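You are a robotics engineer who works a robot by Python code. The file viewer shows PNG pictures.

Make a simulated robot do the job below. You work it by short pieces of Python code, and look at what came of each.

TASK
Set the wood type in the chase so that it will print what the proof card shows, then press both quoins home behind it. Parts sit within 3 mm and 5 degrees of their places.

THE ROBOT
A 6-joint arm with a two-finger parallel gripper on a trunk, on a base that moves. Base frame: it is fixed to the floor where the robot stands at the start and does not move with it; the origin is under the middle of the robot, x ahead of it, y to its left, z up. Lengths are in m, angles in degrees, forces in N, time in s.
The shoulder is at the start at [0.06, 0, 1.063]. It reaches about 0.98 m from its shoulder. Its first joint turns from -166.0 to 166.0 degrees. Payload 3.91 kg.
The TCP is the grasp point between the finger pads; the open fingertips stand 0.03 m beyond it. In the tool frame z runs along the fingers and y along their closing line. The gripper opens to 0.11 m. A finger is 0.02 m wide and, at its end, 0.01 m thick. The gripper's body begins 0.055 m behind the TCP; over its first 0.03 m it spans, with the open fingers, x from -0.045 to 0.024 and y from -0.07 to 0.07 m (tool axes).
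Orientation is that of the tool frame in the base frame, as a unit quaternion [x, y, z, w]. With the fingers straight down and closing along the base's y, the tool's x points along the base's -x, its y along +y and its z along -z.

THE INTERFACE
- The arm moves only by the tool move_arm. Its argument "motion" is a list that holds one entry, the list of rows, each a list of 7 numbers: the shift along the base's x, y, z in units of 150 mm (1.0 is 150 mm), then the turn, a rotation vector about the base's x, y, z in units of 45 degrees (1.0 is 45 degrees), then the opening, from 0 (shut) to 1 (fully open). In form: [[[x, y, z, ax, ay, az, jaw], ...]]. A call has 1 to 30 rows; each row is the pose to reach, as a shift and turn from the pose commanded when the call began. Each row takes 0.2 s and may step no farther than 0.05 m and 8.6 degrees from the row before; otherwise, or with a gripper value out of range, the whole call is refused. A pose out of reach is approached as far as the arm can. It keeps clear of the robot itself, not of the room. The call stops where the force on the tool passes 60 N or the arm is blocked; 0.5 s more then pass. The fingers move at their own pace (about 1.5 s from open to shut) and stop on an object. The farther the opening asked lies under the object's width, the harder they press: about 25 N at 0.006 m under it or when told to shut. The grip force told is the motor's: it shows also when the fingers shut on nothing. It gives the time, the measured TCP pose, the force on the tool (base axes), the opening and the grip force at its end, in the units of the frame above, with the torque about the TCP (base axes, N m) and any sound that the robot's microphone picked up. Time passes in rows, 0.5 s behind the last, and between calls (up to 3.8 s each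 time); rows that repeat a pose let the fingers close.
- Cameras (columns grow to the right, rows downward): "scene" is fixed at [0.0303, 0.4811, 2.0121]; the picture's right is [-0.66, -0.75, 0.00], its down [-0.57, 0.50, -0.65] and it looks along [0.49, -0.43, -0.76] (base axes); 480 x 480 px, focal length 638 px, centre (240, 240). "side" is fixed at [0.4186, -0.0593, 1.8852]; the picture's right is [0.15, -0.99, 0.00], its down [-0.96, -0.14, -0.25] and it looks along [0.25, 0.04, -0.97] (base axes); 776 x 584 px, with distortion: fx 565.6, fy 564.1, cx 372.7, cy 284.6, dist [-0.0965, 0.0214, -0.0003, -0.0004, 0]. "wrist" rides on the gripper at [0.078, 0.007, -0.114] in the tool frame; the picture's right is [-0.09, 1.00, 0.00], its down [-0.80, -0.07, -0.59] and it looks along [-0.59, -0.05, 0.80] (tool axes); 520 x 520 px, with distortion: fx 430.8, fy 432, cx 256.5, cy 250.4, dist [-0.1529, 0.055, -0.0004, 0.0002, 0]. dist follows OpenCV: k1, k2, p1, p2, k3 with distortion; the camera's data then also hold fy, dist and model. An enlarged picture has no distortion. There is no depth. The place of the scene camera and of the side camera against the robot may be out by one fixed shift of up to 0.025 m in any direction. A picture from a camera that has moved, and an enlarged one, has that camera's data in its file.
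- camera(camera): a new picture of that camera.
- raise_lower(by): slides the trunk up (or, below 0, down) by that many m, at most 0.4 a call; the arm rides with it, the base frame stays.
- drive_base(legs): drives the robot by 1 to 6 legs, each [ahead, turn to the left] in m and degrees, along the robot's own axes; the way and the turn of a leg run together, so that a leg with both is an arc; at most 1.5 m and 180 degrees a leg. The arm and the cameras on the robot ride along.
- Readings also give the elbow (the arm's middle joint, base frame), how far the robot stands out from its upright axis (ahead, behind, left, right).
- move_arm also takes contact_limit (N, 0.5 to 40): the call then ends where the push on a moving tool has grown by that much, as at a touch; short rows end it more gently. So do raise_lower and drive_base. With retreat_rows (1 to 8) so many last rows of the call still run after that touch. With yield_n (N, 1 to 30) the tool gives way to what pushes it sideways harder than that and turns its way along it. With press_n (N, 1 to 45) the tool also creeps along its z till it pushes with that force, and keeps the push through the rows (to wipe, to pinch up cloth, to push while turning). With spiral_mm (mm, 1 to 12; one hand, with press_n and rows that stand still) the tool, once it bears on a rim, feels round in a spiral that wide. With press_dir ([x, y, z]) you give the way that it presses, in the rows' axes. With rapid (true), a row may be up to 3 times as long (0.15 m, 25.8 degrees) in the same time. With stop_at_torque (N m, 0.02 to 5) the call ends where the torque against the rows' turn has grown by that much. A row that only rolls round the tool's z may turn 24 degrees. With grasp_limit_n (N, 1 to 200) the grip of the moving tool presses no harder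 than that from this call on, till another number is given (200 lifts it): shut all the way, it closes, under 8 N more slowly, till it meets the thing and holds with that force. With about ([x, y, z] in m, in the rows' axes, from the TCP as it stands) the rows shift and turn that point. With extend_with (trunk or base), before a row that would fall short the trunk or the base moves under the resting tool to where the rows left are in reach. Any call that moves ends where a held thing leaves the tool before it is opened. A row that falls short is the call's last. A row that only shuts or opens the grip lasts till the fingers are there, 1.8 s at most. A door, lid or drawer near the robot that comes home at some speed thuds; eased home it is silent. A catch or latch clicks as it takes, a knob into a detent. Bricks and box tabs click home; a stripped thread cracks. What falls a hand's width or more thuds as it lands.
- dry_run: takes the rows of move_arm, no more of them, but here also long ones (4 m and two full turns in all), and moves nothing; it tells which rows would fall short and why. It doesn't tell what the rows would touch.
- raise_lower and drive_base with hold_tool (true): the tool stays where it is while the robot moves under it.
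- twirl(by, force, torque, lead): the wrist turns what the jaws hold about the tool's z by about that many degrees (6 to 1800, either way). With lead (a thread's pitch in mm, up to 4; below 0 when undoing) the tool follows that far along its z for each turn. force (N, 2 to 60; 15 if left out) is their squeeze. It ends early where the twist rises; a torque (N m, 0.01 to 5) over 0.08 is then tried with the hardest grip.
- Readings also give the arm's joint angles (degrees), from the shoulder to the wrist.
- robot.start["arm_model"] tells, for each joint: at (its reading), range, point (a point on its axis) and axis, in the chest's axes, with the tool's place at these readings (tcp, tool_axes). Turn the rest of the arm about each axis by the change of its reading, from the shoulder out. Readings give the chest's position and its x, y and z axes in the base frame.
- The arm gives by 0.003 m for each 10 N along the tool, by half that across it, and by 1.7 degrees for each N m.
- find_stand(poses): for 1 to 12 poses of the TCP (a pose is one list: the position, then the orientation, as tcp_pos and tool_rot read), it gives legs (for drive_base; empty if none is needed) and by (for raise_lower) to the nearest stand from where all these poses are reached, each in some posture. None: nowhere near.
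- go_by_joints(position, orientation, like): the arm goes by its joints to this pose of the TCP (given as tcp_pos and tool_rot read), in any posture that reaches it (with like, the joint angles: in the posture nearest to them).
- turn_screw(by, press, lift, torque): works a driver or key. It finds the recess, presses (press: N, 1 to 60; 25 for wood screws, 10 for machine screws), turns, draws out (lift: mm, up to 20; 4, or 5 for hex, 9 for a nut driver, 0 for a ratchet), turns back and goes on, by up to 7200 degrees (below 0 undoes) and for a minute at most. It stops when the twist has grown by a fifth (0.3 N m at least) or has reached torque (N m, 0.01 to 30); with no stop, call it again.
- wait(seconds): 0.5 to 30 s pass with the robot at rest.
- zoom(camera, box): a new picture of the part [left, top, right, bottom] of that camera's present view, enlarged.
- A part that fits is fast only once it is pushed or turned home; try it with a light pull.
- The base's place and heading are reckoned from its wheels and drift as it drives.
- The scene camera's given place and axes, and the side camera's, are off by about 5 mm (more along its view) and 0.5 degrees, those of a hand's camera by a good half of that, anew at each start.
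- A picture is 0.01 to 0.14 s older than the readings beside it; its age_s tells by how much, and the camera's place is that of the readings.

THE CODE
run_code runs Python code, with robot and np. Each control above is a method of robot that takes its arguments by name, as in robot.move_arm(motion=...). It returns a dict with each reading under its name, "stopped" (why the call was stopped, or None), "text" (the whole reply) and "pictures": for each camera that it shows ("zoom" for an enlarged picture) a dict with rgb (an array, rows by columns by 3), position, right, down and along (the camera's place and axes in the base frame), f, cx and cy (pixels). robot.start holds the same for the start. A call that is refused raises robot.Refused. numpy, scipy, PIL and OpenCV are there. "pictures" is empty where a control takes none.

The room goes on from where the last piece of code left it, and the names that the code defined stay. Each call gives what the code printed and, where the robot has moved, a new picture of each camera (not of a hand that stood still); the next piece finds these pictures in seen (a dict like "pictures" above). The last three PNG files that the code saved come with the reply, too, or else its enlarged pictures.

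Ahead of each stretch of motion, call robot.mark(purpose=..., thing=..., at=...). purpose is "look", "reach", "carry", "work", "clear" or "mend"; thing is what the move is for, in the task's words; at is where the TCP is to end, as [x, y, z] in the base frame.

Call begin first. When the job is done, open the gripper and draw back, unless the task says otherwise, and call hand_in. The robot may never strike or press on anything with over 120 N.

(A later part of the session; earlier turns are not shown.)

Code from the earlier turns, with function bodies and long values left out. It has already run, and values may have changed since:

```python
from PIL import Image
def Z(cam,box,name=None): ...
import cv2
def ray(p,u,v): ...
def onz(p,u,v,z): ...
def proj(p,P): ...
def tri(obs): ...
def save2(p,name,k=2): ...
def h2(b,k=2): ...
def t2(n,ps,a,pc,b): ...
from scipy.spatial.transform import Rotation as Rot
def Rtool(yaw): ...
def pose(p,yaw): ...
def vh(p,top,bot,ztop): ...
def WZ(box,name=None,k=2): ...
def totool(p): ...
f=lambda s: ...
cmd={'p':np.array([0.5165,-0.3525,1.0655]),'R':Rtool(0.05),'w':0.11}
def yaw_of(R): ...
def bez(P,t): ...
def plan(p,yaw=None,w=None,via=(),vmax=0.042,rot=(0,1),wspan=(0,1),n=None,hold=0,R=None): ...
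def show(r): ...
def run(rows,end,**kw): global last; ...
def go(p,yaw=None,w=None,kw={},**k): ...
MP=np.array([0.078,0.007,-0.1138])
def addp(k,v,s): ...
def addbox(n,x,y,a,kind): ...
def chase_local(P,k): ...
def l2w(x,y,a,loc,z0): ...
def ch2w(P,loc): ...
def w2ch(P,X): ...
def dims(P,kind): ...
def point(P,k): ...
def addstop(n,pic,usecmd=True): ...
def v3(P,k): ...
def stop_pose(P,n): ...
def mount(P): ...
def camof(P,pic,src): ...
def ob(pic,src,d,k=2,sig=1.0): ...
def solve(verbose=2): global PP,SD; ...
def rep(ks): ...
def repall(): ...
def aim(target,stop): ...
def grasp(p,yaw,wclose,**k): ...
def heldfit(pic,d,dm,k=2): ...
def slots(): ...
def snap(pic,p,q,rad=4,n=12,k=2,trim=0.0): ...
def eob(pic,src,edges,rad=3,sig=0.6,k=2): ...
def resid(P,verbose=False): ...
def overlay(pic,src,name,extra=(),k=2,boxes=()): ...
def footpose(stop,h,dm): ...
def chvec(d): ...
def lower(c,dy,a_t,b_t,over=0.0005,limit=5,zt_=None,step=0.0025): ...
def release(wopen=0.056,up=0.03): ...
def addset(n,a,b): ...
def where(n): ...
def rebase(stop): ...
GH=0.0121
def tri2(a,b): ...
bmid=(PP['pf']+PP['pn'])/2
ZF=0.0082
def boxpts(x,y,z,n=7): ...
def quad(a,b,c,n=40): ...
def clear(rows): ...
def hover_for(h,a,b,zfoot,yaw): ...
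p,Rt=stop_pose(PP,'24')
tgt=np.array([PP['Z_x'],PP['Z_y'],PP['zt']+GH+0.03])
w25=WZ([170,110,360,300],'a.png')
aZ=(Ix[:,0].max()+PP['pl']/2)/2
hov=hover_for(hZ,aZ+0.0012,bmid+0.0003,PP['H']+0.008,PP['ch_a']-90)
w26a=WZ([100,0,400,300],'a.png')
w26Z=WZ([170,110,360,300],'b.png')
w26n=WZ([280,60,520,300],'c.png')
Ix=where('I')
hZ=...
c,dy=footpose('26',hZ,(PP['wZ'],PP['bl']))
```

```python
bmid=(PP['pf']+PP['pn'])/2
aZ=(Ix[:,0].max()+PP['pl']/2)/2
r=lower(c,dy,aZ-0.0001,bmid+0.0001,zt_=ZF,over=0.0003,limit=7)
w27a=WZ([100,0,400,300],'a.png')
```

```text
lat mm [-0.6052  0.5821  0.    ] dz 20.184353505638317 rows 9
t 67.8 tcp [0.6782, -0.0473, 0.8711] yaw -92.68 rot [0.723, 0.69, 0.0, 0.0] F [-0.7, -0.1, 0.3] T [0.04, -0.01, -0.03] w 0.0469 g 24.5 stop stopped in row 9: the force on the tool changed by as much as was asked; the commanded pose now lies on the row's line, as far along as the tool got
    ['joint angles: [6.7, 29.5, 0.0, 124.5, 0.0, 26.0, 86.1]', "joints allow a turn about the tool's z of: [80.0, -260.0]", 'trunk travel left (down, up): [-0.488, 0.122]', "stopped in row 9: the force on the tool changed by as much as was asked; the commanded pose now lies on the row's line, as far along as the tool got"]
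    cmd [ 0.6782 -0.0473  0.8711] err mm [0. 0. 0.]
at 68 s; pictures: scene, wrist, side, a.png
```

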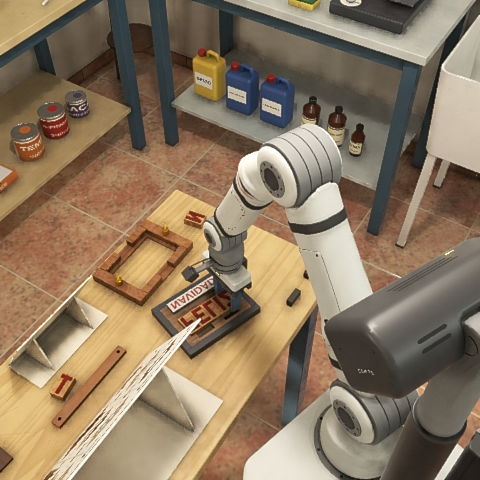

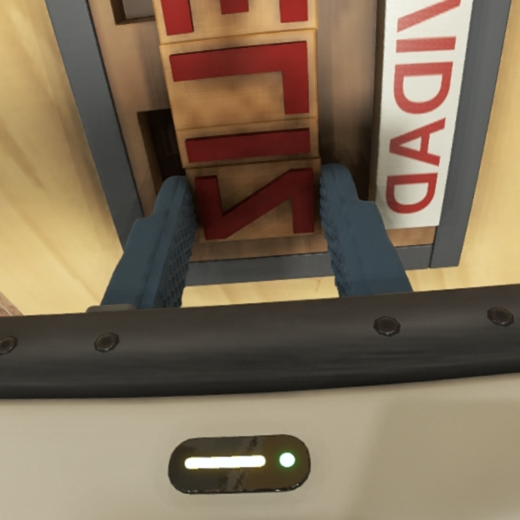

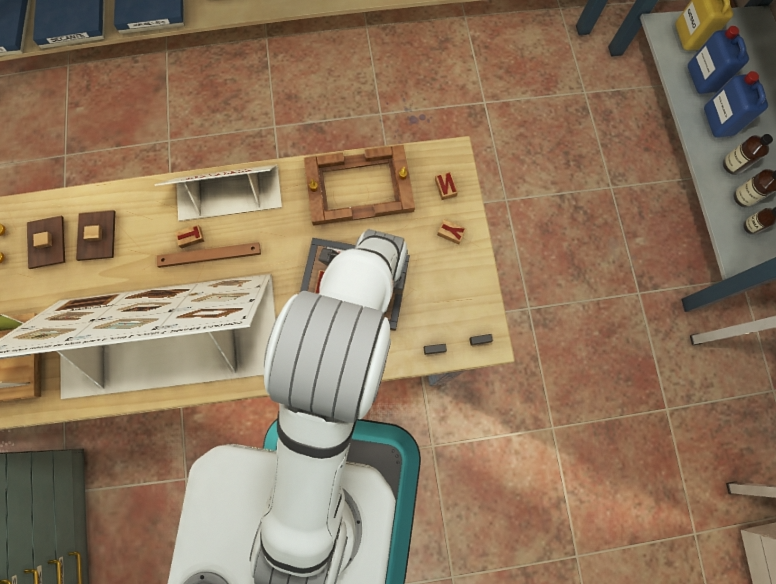

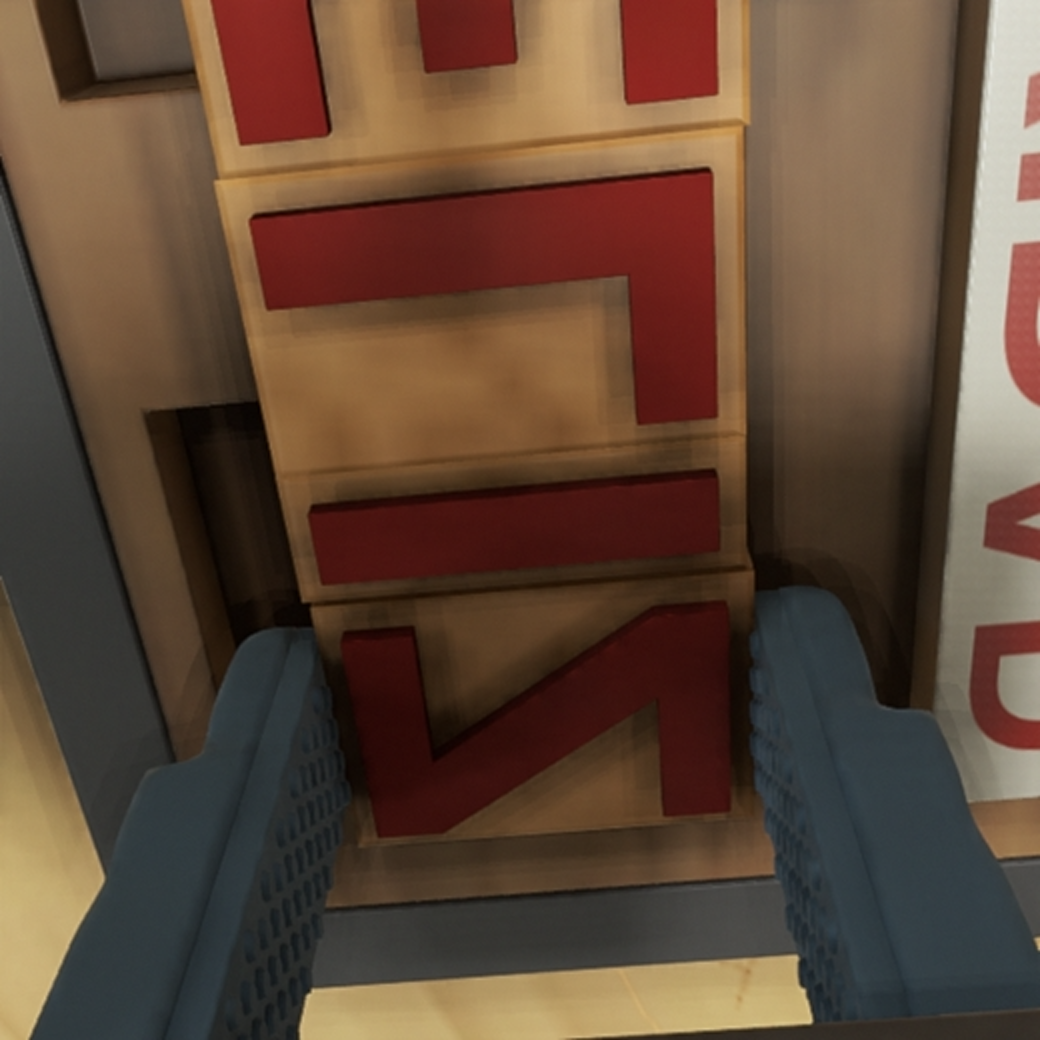

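```python
robot.mark(purpose="clear",thing="wood type Z",at=(cmd['p']+[0,0,0.03]).tolist())
r=release()
w28a=WZ([100,0,400,300],'a.png');w28n=WZ([280,60,520,300])
cmd['p']=(np.array(r['tcp_pos'])+w28a['position']-Rot.from_quat(r['tool_rot']).apply(MP)+cmd['p'])/3
yQ=PP['Qa_a'];xQ=Rtool(yQ).apply([1,0,0])
tgt=np.array([PP['Qa_x'],PP['Qa_y'],0.887])+0.0038*xQ
rows,end,Q=plan(tgt,yQ,0.056,via=[cmd['p']+[0,0,0.02],tgt+[0,0,0.045]],vmax=0.034)
dr=robot.dry_run(motion=[rows])['text'];print(dr);assert 'every row' in dr
robot.mark(purpose="reach",thing="quoin",at=[tgt[0],tgt[1],0.863])
r=run(rows,end)
w29=WZ([160,90,380,310],'b.png');sC2=Z('side',[290,230,420,335],'c.png')
```

```text
t 69.3 tcp [0.6762, -0.0477, 0.9016] yaw -92.68 rot [0.723, 0.69, 0.0, 0.0] F [-0.6, -0.6, -0.9] T [0.03, 0.0, 0.0] w 0.0559 g 0.0 stop None
    ['joint angles: [6.5, 25.6, 0.0, 124.3, 0.0, 30.1, 86.2]', "joints allow a turn about the tool's z of: [80.0, -260.0]", 'trunk travel left (down, up): [-0.488, 0.122]']
    cmd [ 0.6782 -0.0473  0.9011] err mm [-2.  -0.4  0.5]
every row is in reach
t 73.3 tcp [0.5864, -0.1687, 0.8873] yaw 14.70 rot [-0.128, 0.992, 0.0, -0.001] F [-0.5, 0.1, 0.0] T [0.03, 0.0, -0.01] w 0.0559 g 0.0 stop None
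    ['joint angles: [27.2, 23.0, 0.0, 133.6, -0.1, 23.4, -41.7]', "joints allow a turn about the tool's z of: [210.0, -130.0]", 'trunk travel left (down, up): [-0.488, 0.122]']
    cmd [ 0.5862 -0.1695  0.887 ] err mm [0.1825 0.7629 0.3   ]
at 73 s; pictures: scene, wrist, side, a.png, b.png, c.png
```

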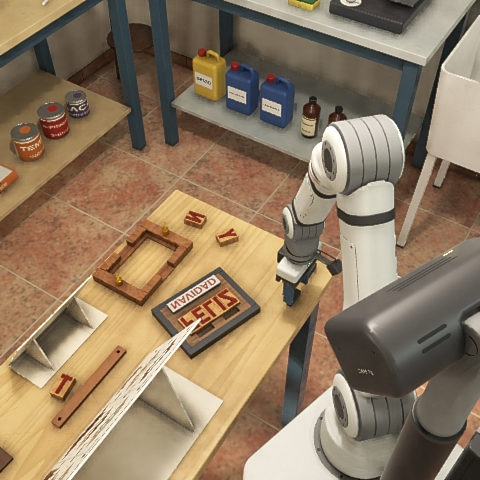

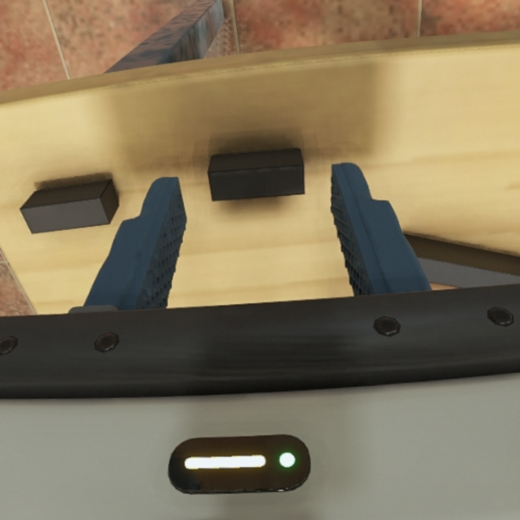

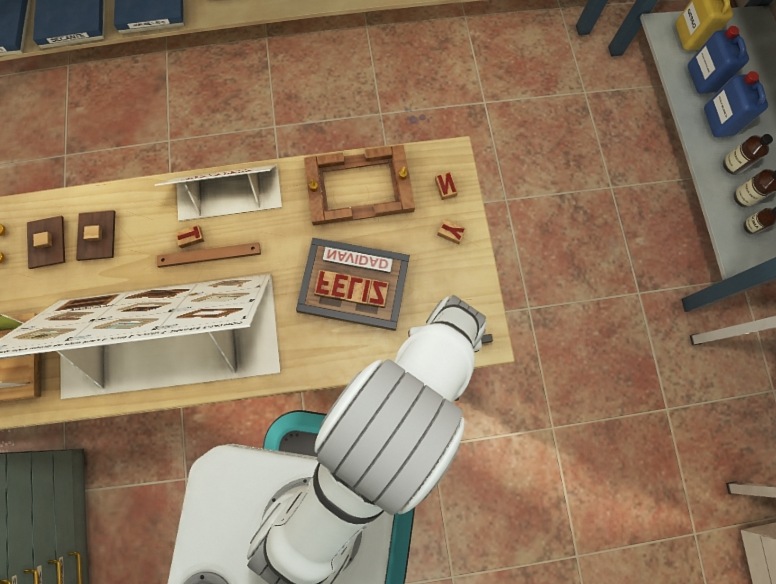

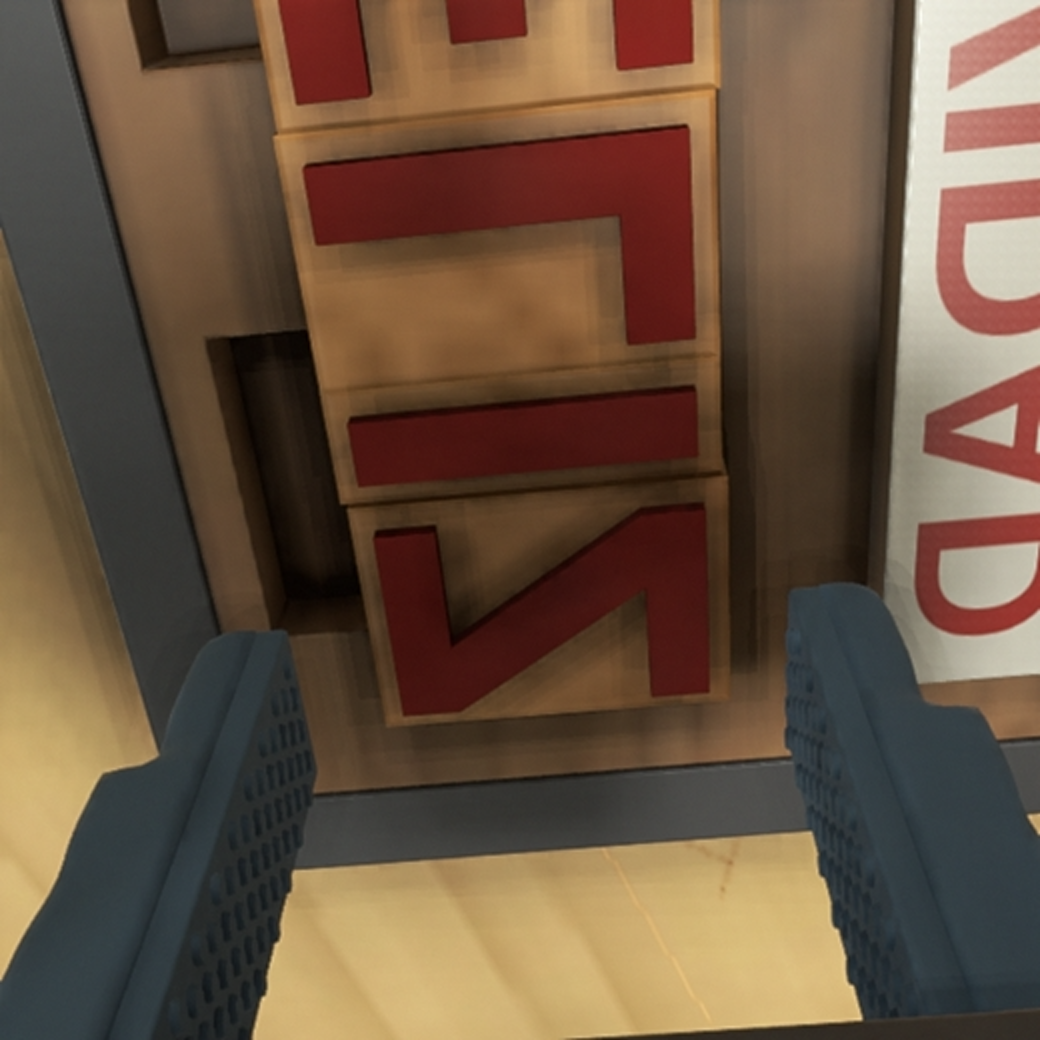

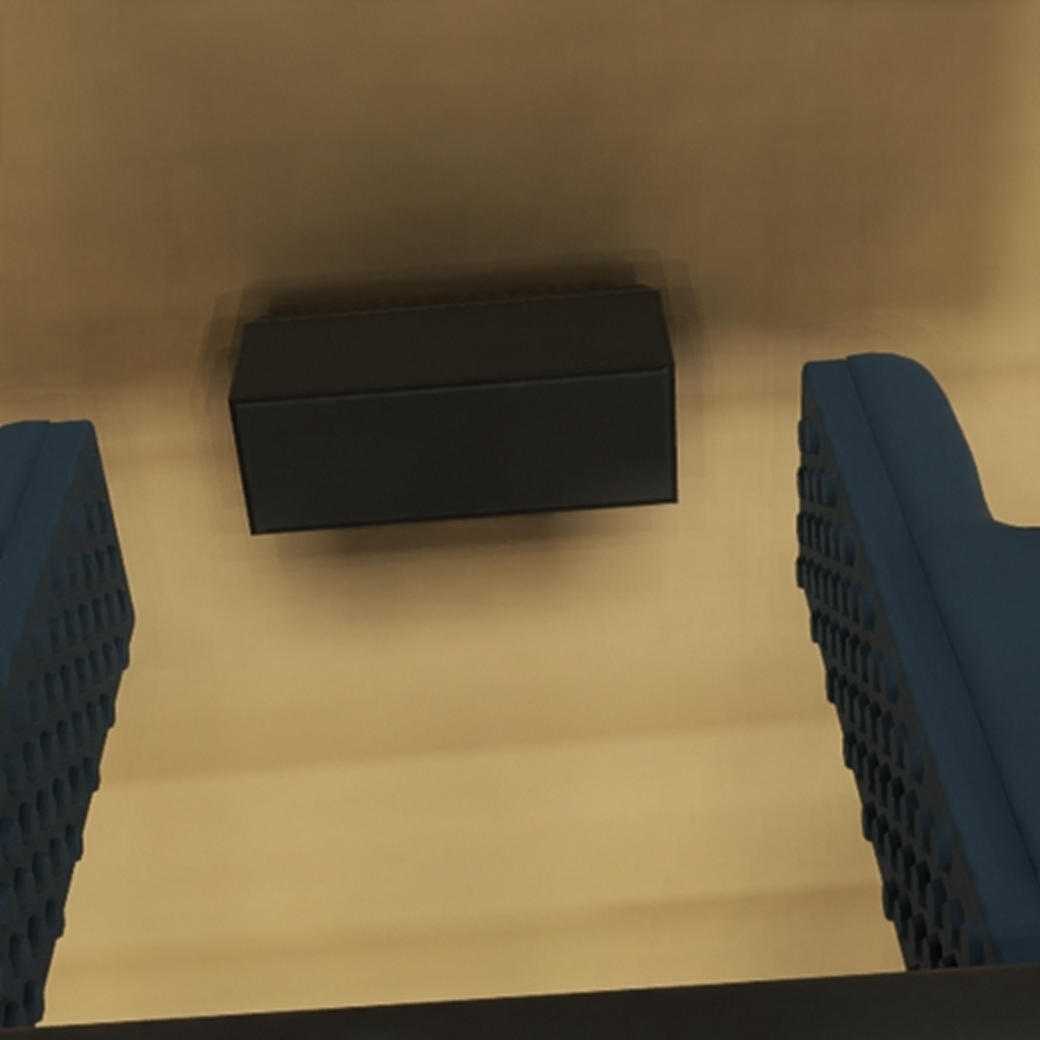

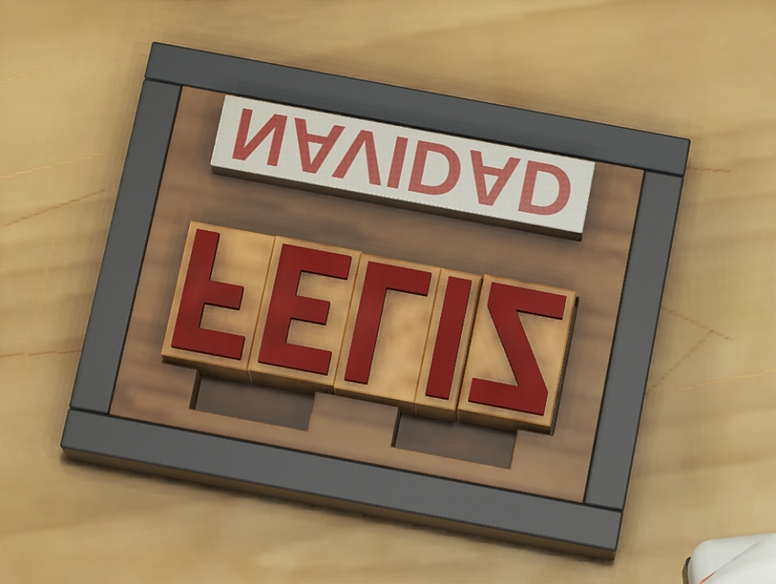

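```python
w29b=WZ([10,140,130,260],'a.png')
addstop('29',w29,False)
ob(w29,'29',{'Qa3':(229,402),'Qa4':(675,363),'Qa1':(678,503),'Qa2':(251,535)})
solve(2.5);rep(['ql','qw','qh','zt','Qa_x','Qa_y','Qa_a'])
h=heldfit(w29,{'A':(229,402),'B':(675,363),'C':(678,503),'D':(251,535)},(PP['qw'],PP['ql'],PP['qh']))
p,Rt=stop_pose(PP,'29');m=Rt.inv().apply(np.array([PP['Qa_x'],PP['Qa_y'],PP['zt']])-p);print('model foot in tool',m*1000,yaw_of(Rt))
cz=camof(PP,w29,'29');zq=PP['zt']+PP['qh']
print('side height',vh(cz,h2((229,402)),h2((247,324)),zq),vh(cz,h2((675,363)),h2((658,290)),zq))
g=(np.clip(w29['rgb']/255.*3,0,1)**0.8*255).astype(np.uint8);Image.fromarray(cv2.resize(g[100:300,90:370],None,fx=4,fy=4,interpolation=cv2.INTER_CUBIC)).save('b.png')
```

```text
cost 184.6 n 1132
3 {'FR_': (-0.1, 2.9)}
6 {'mL_': (1.6, -2.6)}
edge 6 pFL_ pFR_ [1.6976 0.818 ]
ql=39.75±0.11  qw=13.84±0.09  qh=19.85±0.21  zt=820.53±0.45  Qa_x=589.91±0.25  Qa_y=-168.45±0.27  Qa_a=14.68±0.16
held foot centre mm [-4.082  -0.2698 65.5806] rot [ 0.1662 -0.027  -0.0359] res 0.55
model foot in tool [-4.4136 -0.261  66.1387] 14.695882972538325
side height (np.float64(0.017), np.float64(0.76)) (np.float64(0.0163), np.float64(0.91))
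at 73 s; pictures: a.png, b.png
```

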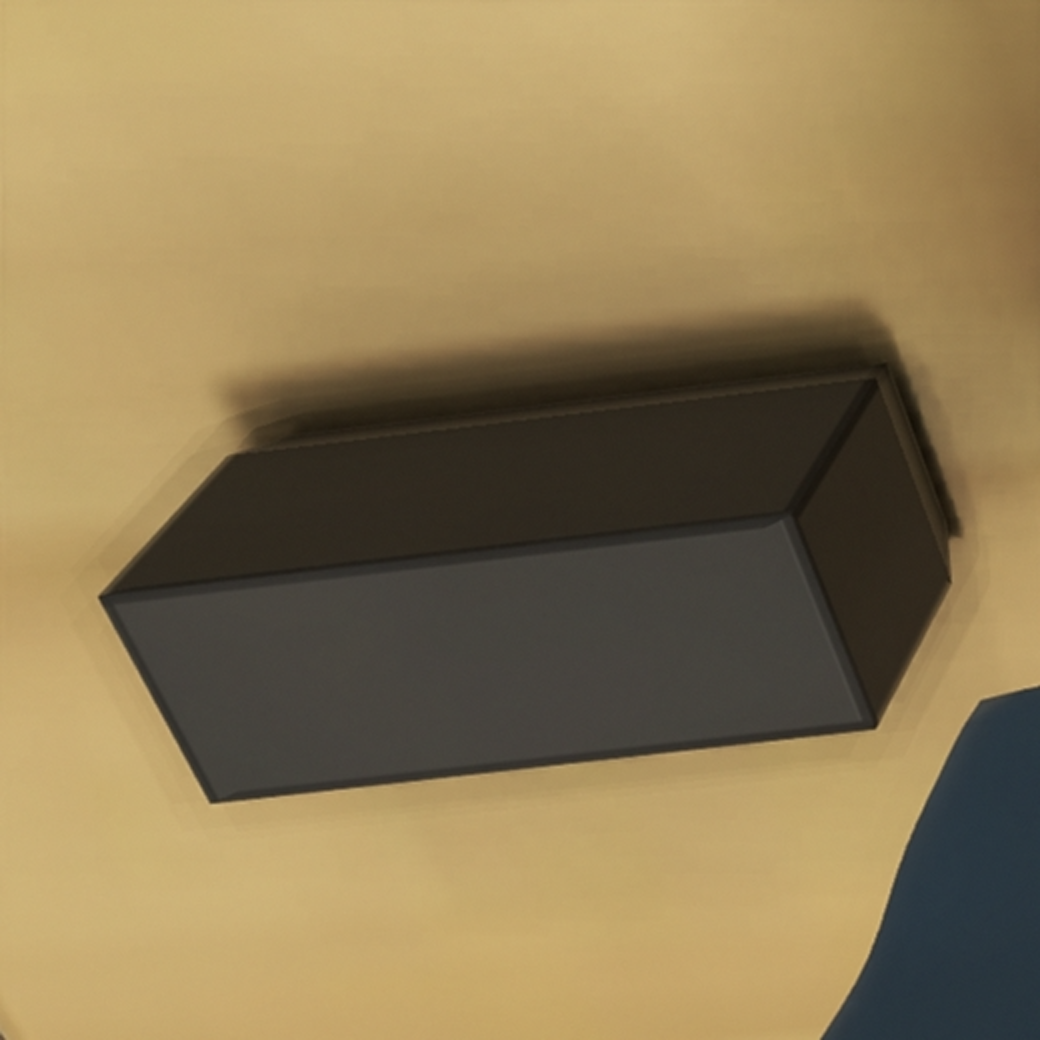

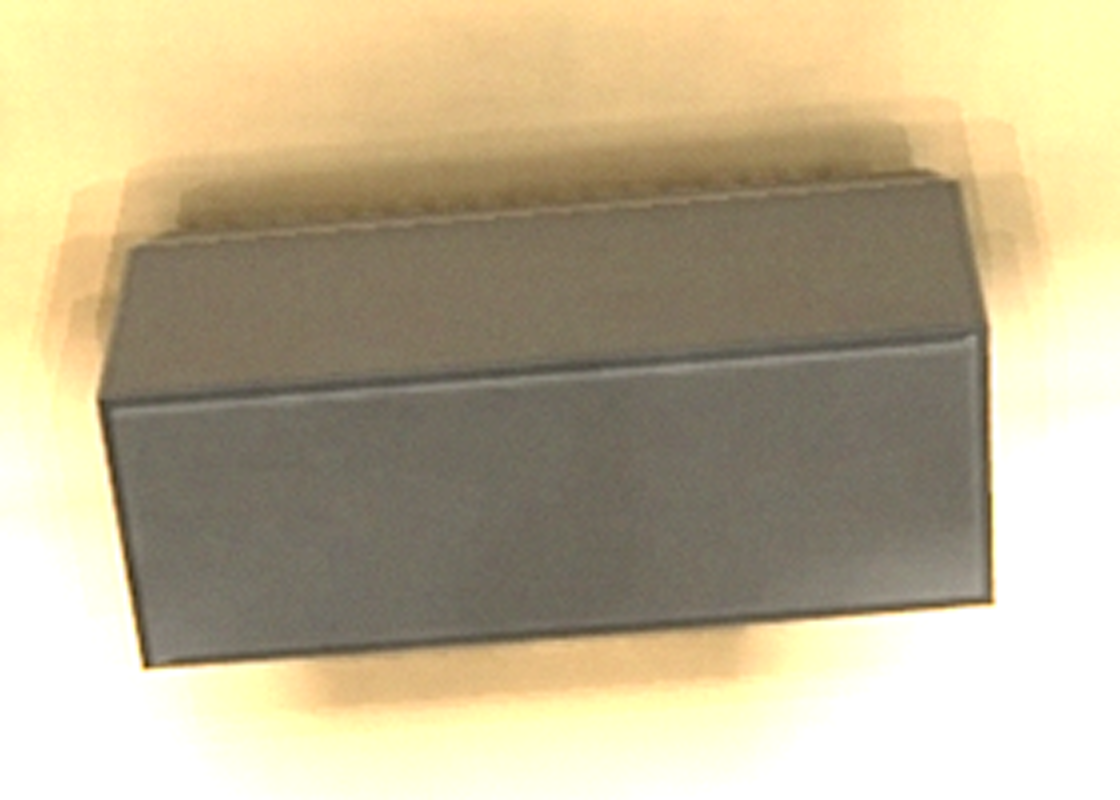

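```python
ob(w29b,'29',{'Qb3':(99,596),'Qb4':(797,510),'Qb1':(877,728),'Qb2':(211,804)},sig=1.5)
solve(3);rep(['Qb_x','Qb_y','Qb_a'])
p,Rt=stop_pose(PP,'29');rebase('29')
tgt=np.array([PP['Qa_x'],PP['Qa_y'],PP['zt']+0.0118+0.03])+0.0036*xQ
robot.mark(purpose="reach",thing="quoin",at=tgt.tolist())
r=grasp(tgt,yaw_of(cmd['R'])+PP['Qa_a']-yaw_of(Rt),0.030)
w30=WZ([170,110,360,300],'a.png')
```

```text
cost 188.6 n 1140
Qb_x=620.18±0.30  Qb_y=-251.89±0.32  Qb_a=17.00±0.21
t 75.3 tcp [0.5881, -0.1696, 0.8627] yaw 14.70 rot [-0.128, 0.992, 0.0, -0.001] F [0.3, -0.2, 0.8] T [0.0, 0.02, 0.0] w 0.039 g 22.7 stop None
    ['mean force: [-0.07, 0.13, 0.1]', 'joint angles: [27.2, 26.8, 0.0, 133.6, -0.1, 19.7, -41.6]', "joints allow a turn about the tool's z of: [210.0, -130.0]", 'trunk travel left (down, up): [-0.488, 0.122]']
    cmd [ 0.5864 -0.1694  0.8623] err mm [ 1.6665 -0.2188  0.3837]
at 75 s; pictures: scene, wrist, side, a.png
```

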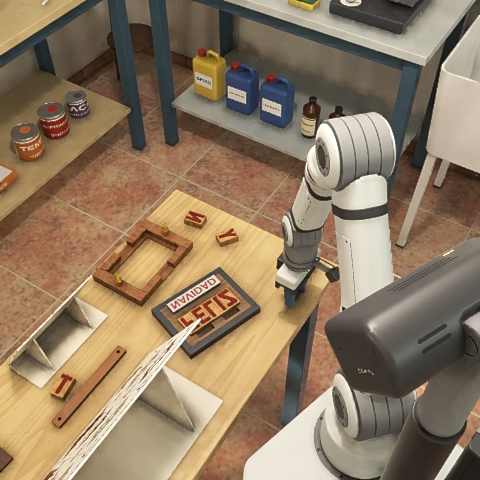

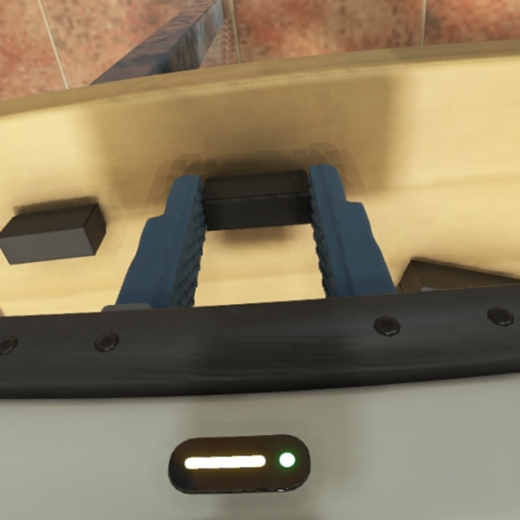

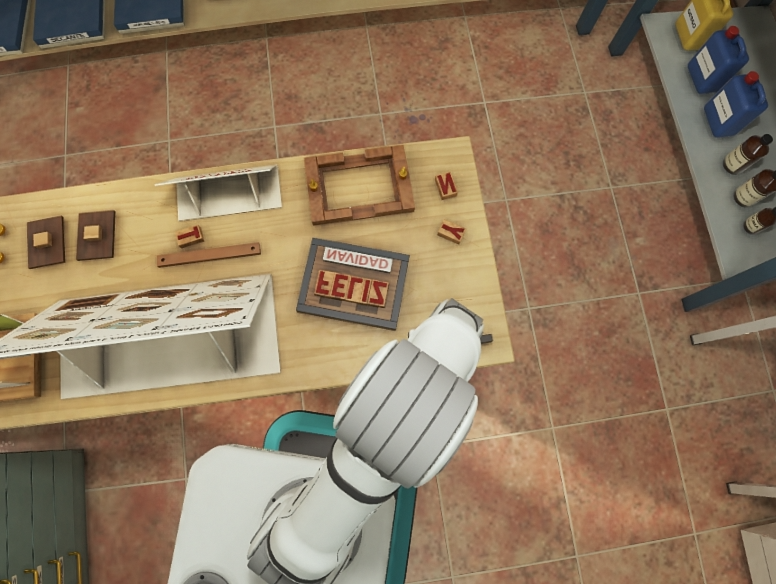

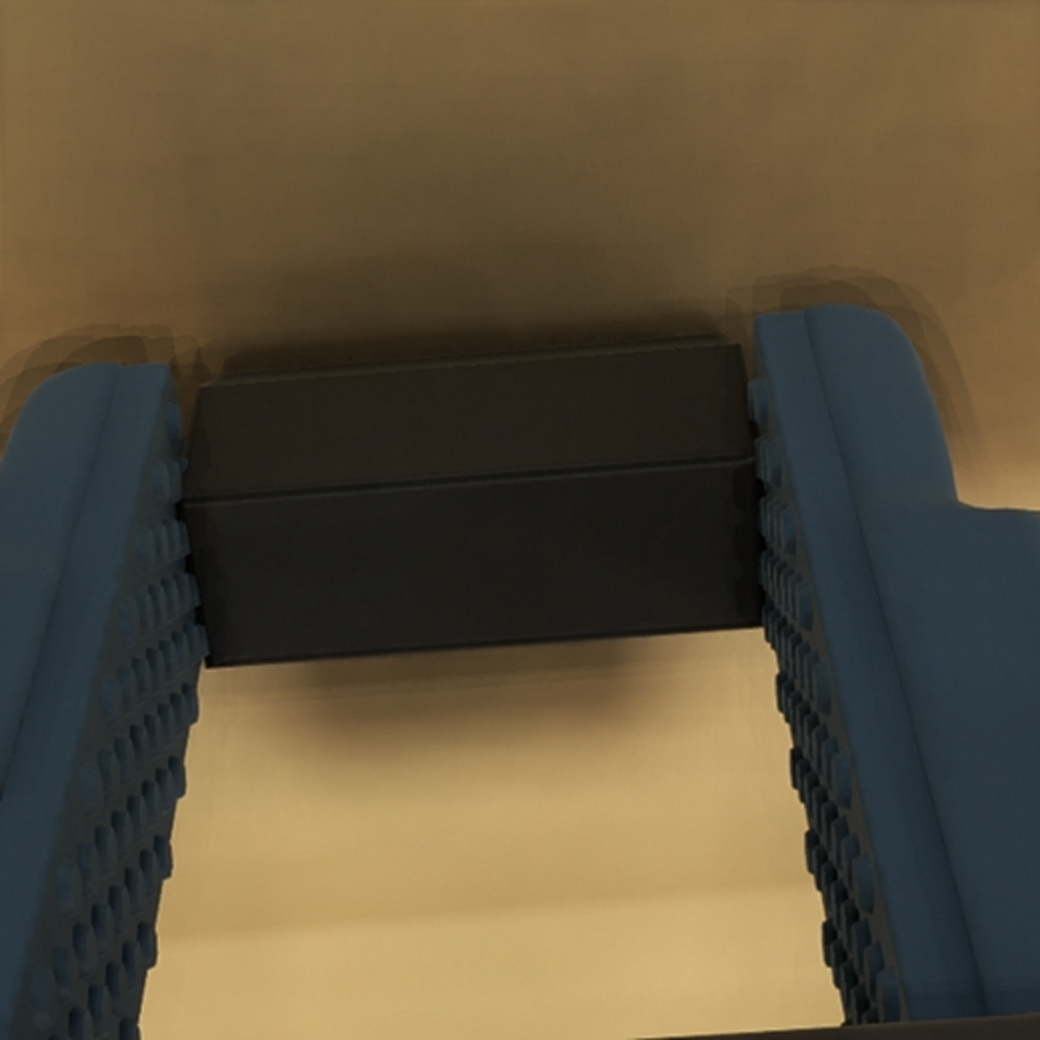

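```python
QS=0.0166
def quoinfit(pic,d):
    h=heldfit(pic,d,(PP['qw'],PP['ql'],QS)).copy()
    h[:3]+=Rot.from_rotvec(np.radians(h[3:])).apply([0,0,PP['qh']-QS]);print('  virtual foot',h[:3]*1000);return h
hQ=quoinfit(w30,{'A':(177,500),'B':(763,454),'C':(765,627),'D':(206,668),'A_':(201,387),'B_':(740,343)})
aQ=(PP['qo']+PP['qi'])/2;bQ=PP['qb']+PP['qw']/2+0.00035;print(aQ,bQ)
hov=hover_for(hQ,-aQ,bQ-0.0015,PP['H']+0.008,PP['ch_a'])
rows,end,Q=plan(hov,PP['ch_a'],via=[cmd['p']+[0,0,0.08],hov+[-0.004,0,0.05]],rot=(0.1,0.9),vmax=0.03)
print(robot.dry_run(motion=[rows])['text']);clear(rows+[list(np.array(rows[-1])-[0,0,0.02/0.15,0,0,0,0])])
```

```text
held foot centre mm [-3.6212 -0.0566 38.7125] rot [-0.0367  0.1908 -0.0202] res 1.0
  virtual foot [-3.6104 -0.0545 41.9801]
0.035016349580968345 -0.04538273913651956
every row is in reach
[[  0.5865  -0.1691   0.8671  -0.       0.2245   0.3524]
 [  0.5875  -0.1652   0.8807  -0.3139   0.22     0.3487]
 [  0.5914  -0.1504   0.8987  -1.5889   0.2061   0.3343]
 [  0.5978  -0.1261   0.9122  -3.7664   0.1844   0.3115]
 [  0.6048  -0.0995   0.92    -6.1204   0.1591   0.2872]
 [  0.6121  -0.0722   0.9239  -8.4743   0.1317   0.2626]
 [  0.6196  -0.0446   0.9247 -10.8283   0.105    0.2383]
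 [  0.6271  -0.0171   0.9223 -13.1823   0.0801   0.2145]
 [  0.6347   0.0096   0.9158 -15.3597   0.0563   0.192 ]
 [  0.6409   0.0298   0.905  -16.6348   0.0386   0.1756]
 [  0.6438   0.0376   0.8936 -16.9487   0.0319   0.1693]
 [  0.6443   0.0382   0.8889 -16.9487   0.0314   0.1686]
 [  0.6443   0.0382   0.8689 -16.9487   0.0314   0.1686]]
at 75 s; pictures: scene, wrist, side
```

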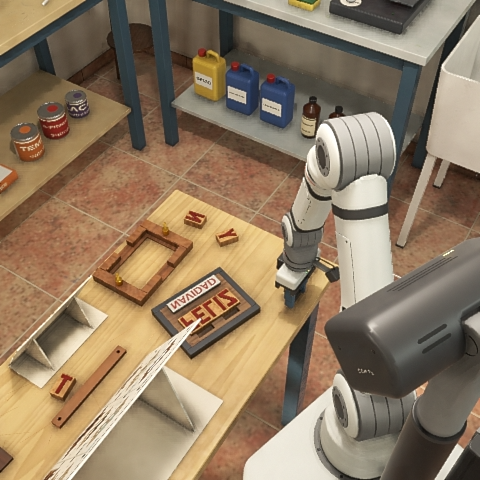

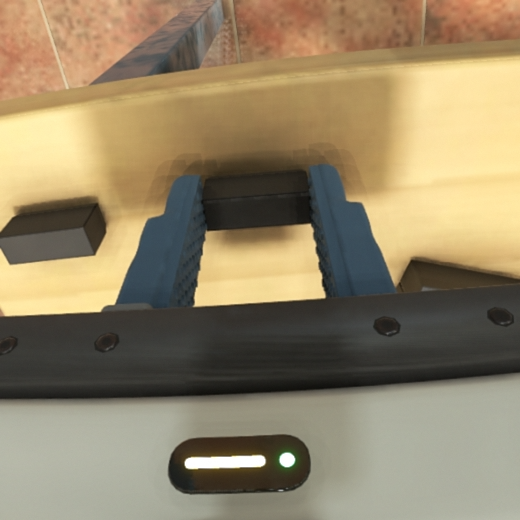

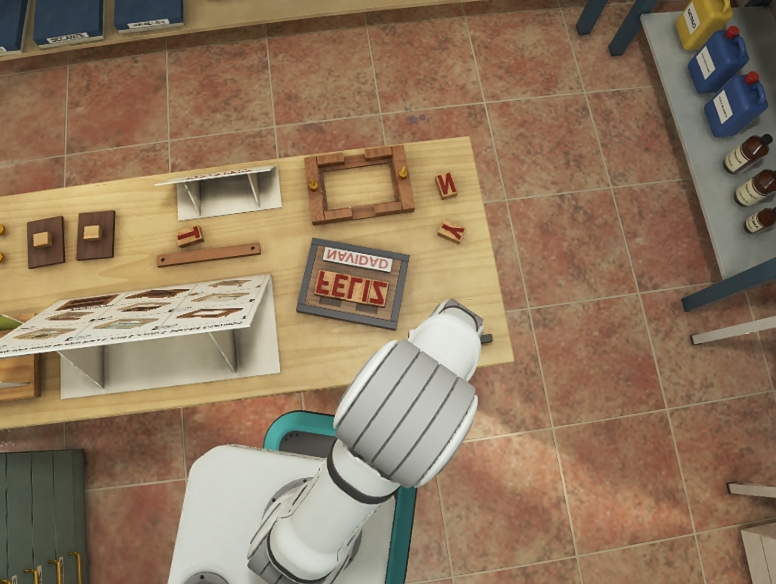

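```python
robot.mark(purpose="carry",thing="quoin",at=(hov-[0,0,0.018]).tolist())
r=run(rows,end)
w31a=WZ([0,50,260,310],'a.png');w31Q=WZ([170,110,360,300],'b.png');w31c=WZ([260,50,520,310],'c.png')
```

```text
t 78.1 tcp [0.6452, 0.0396, 0.888] yaw -2.29 rot [0.02, 1.0, 0.002, 0.0] F [-0.9, -0.8, -0.1] T [-0.03, -0.05, 0.0] w 0.039 g 22.7 stop None
    ['joint angles: [-5.4, 24.5, 0.0, 130.2, 0.4, 25.3, 7.4]', "joints allow a turn about the tool's z of: [160.0, -180.0]", 'trunk travel left (down, up): [-0.488, 0.122]']
    cmd [0.6443 0.0382 0.8889] err mm [ 0.8747  1.3893 -0.909 ]
at 78 s; pictures: scene, wrist, side, a.png, b.png, c.png
```

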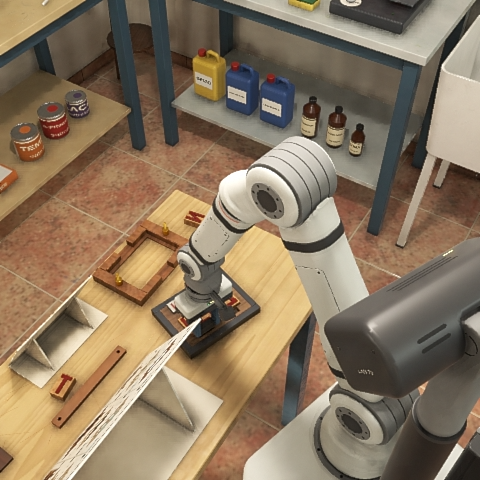

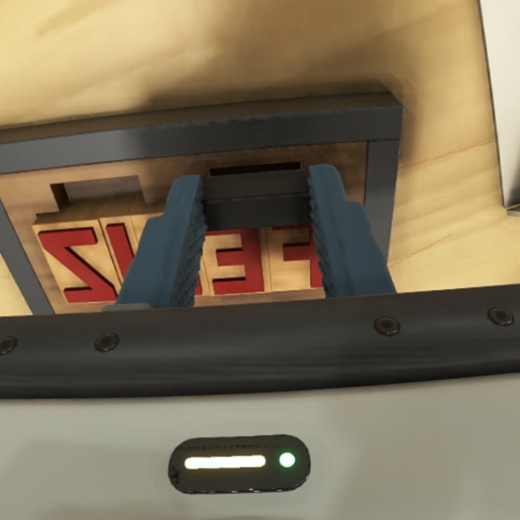

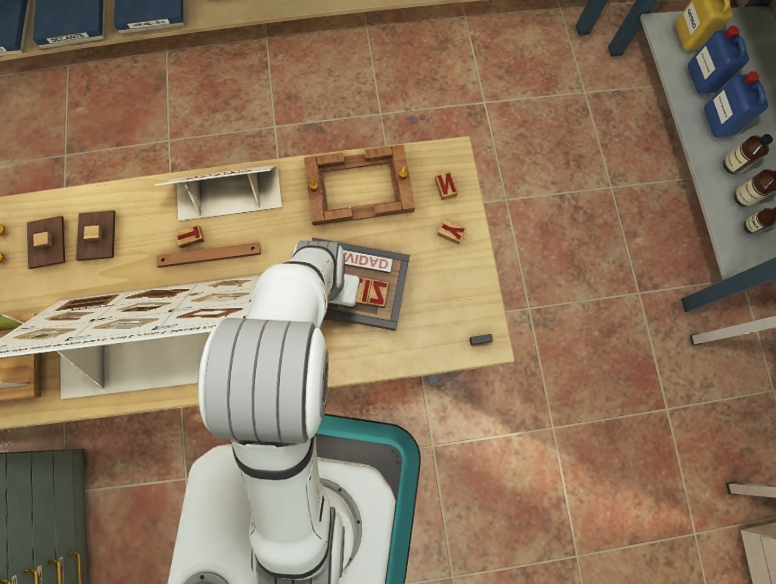

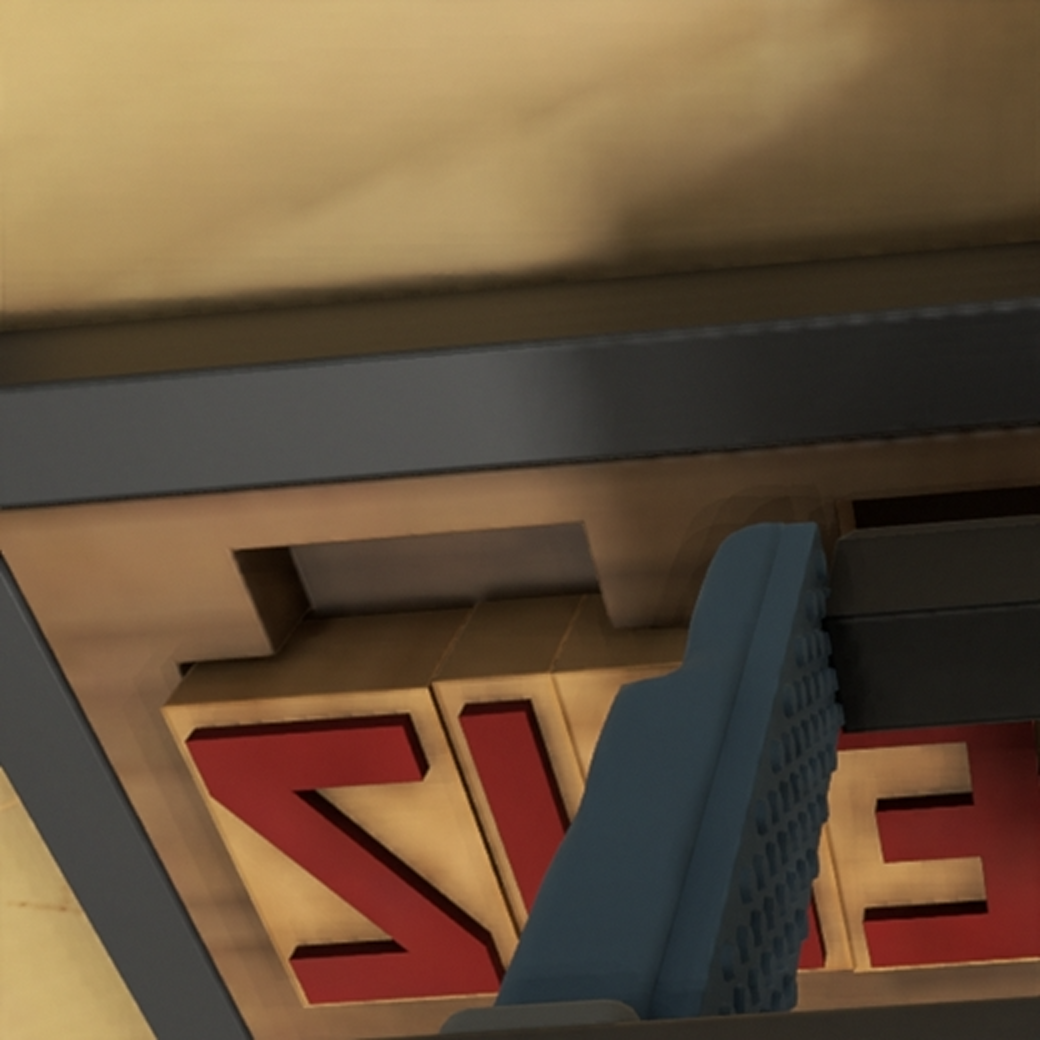

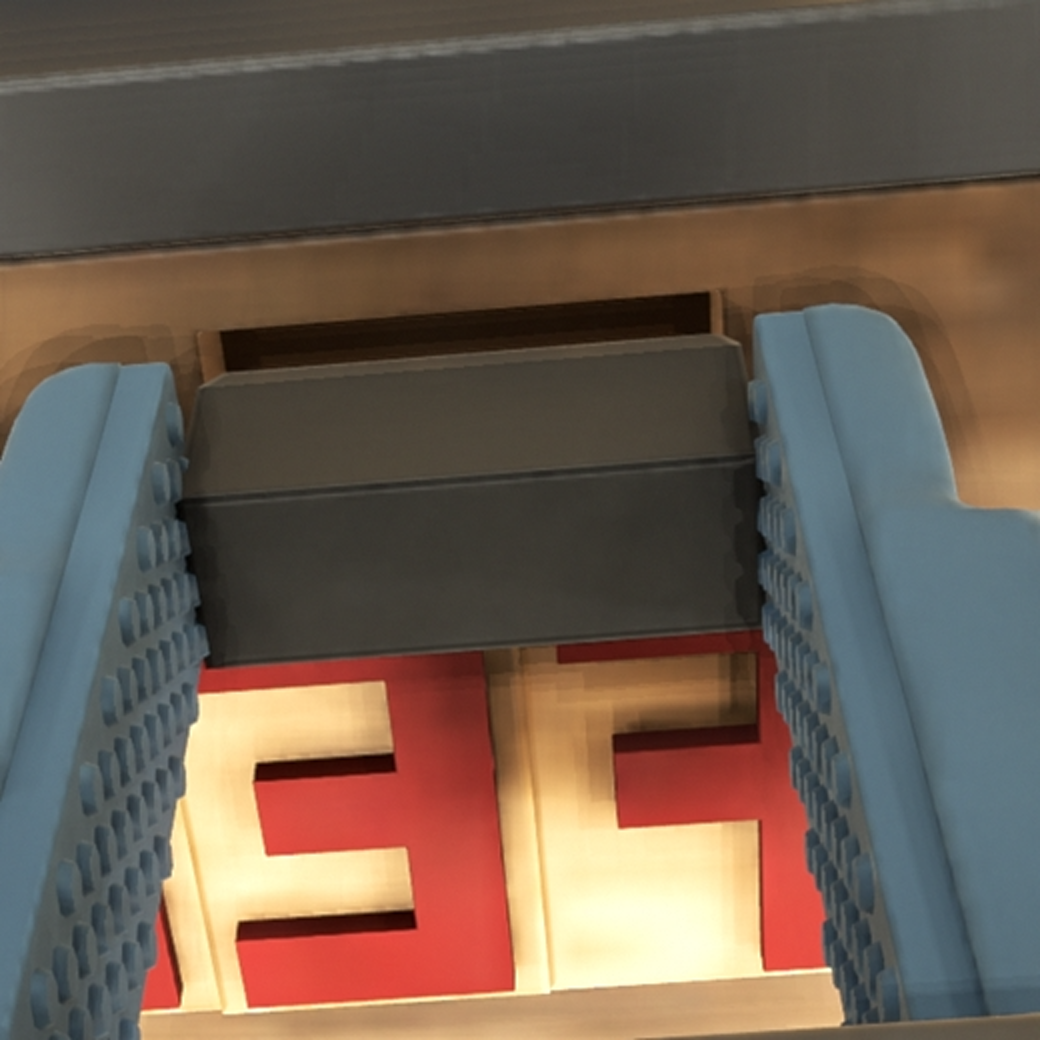

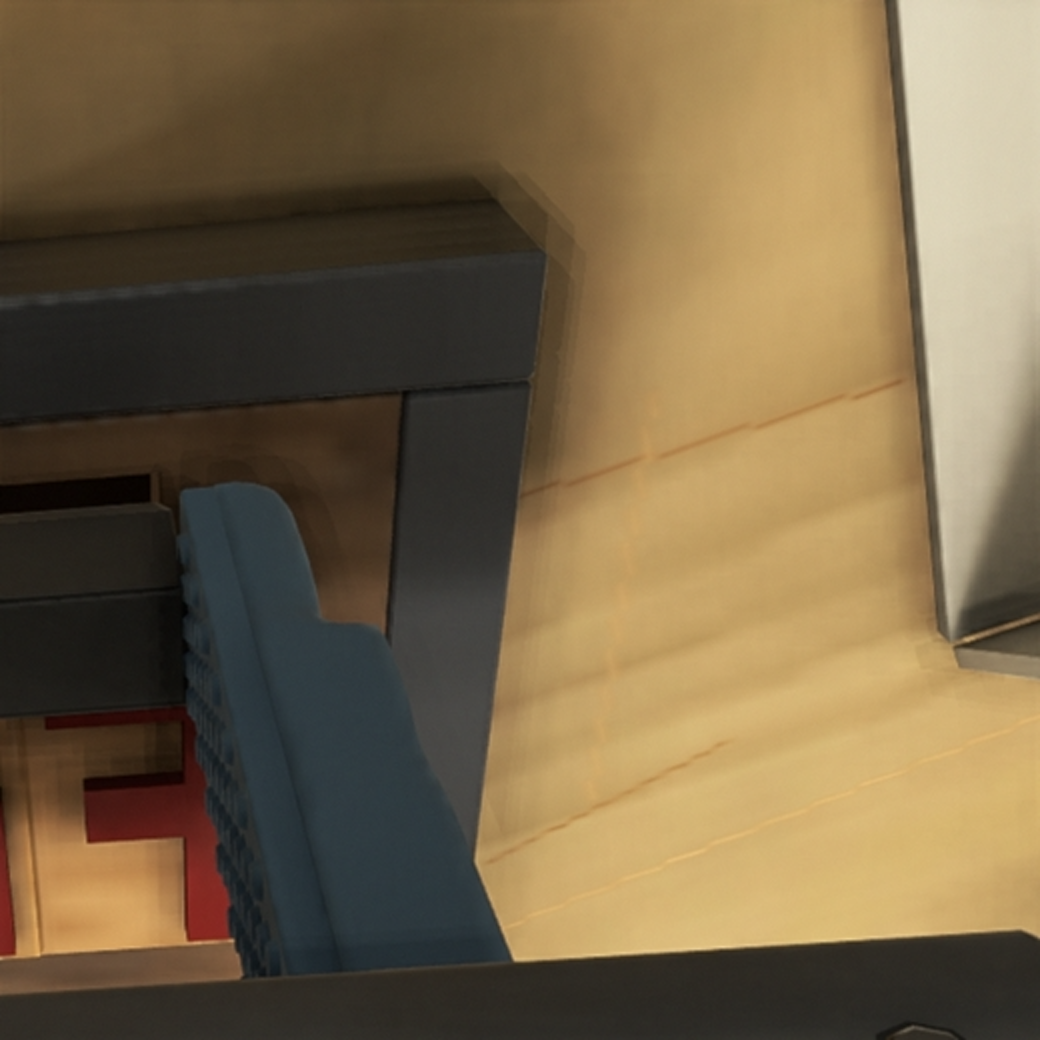

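```python
addset('Z',aZ,bmid);addstop('31',w31a,False)
ob(w31a,'31',{'q2R':(231,549),'q2L':(584,520),'q2Rt':(273,654),'mR':(614,627),'pNR':(176,663),'sZ3':(163,708),'sZ4':(429,685),'sZ2':(303,1008),'sI4':(433,682)})
ob(w31Q,'31',{'q1R':(196,331),'q1L':(722,290)})
ob(w31c,'31',{'NL':(547,252),'q1L':(158,472)})
eob(w31a,'31',{('NR','FR'):((8,780),(150,1025))})
eob(w31c,'31',{('NL','FL'):((531,400),(477,850))})
eob(w31Q,'31',{('q1L','q1R'):((700,292),(230,329))})
solve(2.5);[where(n) for n in'FELIZ'];rep(['qo','qi','qb','pn','H','pd'])
hQ=quoinfit(w31Q,{'A':(177,500),'B':(763,454),'C':(765,627),'D':(206,668),'A_':(199,388),'B_':(741,343)})
c,dy=footpose('31',hQ,(PP['qw'],PP['ql']));print('dy raw',dy)
```

```text
cost 198.2 n 1188
1 {'Qb1': (2.7, -0.1)}
3 {'FR_': (-0.1, 2.8)}
6 {'mL_': (1.6, -2.6)}
edge 6 pFL_ pFR_ [1.6903 0.8274]
F a -66.84..-36.94 b -37.87..10.06 top 27.02 yaw 0.04
E a -36.92..-7.02 b -37.47..10.48 top 26.81 yaw -0.08
L a -7.11..20.79 b -38.19..9.79 top 27.35 yaw -0.14
I a 20.08..33.96 b -38.11..9.81 top 26.87 yaw 0.05
Z a 34.37..66.42 b -37.62..10.44 top 26.86 yaw -0.28
qo=55.48±0.09  qi=14.51±0.05  qb=-52.67±0.08  pn=-38.61±0.07  H=18.41±0.19  pd=12.36±0.14
held foot centre mm [-3.52   -0.0762 38.4886] rot [0.0615 0.131  0.0033] res 0.79
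  virtual foot [-3.5125 -0.0797 41.7596]
foot corners in chase mm
 [[-15.8892 -53.1678  25.7859]
 [-55.7346 -53.2839  25.9212]
 [-55.7752 -39.4056  25.8527]
 [-15.9299 -39.2895  25.7174]] 
 centre [-35.8322 -46.2867  25.8193] yaw off -89.83 | pocket a ±67.75 b -38.61..10.56 rim 18.41 floor 6.05
dy raw -89.8320629055772
at 78 s; pictures: none, as the robot has not moved
```

```python
aQ=(PP['qo']+PP['qi'])/2;bQ=PP['qb']+PP['qw']/2+0.00045
r=lower(c,(dy+90),-aQ,bQ,zt_=ZF,over=0.0005,limit=6,step=0.002)
w32a=WZ([0,50,260,310],'a.png');w32Q=WZ([170,110,360,300],'b.png');w32c=WZ([260,50,520,310],'c.png')
```

```text
lat mm [ 0.9711 -0.8774  0.    ] dz 18.119307965715745 rows 10
t 80.9 tcp [0.6463, 0.0377, 0.8719] yaw -2.29 rot [0.02, 1.0, 0.002, 0.0] F [-1.0, 0.5, 1.9] T [0.01, 0.0, 0.02] w 0.039 g 22.3 stop stopped in row 10: the force on the tool changed by as much as was asked; the commanded pose now lies on the row's line, as far along as the tool got
    ['joint angles: [-5.2, 26.9, 0.0, 130.2, 0.4, 22.9, 7.1]', "joints allow a turn about the tool's z of: [160.0, -180.0]", 'trunk travel left (down, up): [-0.488, 0.122]', "stopped in row 10: the force on the tool changed by as much as was asked; the commanded pose now lies on the row's line, as far along as the tool got"]
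    cmd [0.6463 0.0377 0.8719] err mm [0. 0. 0.]
at 81 s; pictures: scene, wrist, side, a.png, b.png, c.png
```

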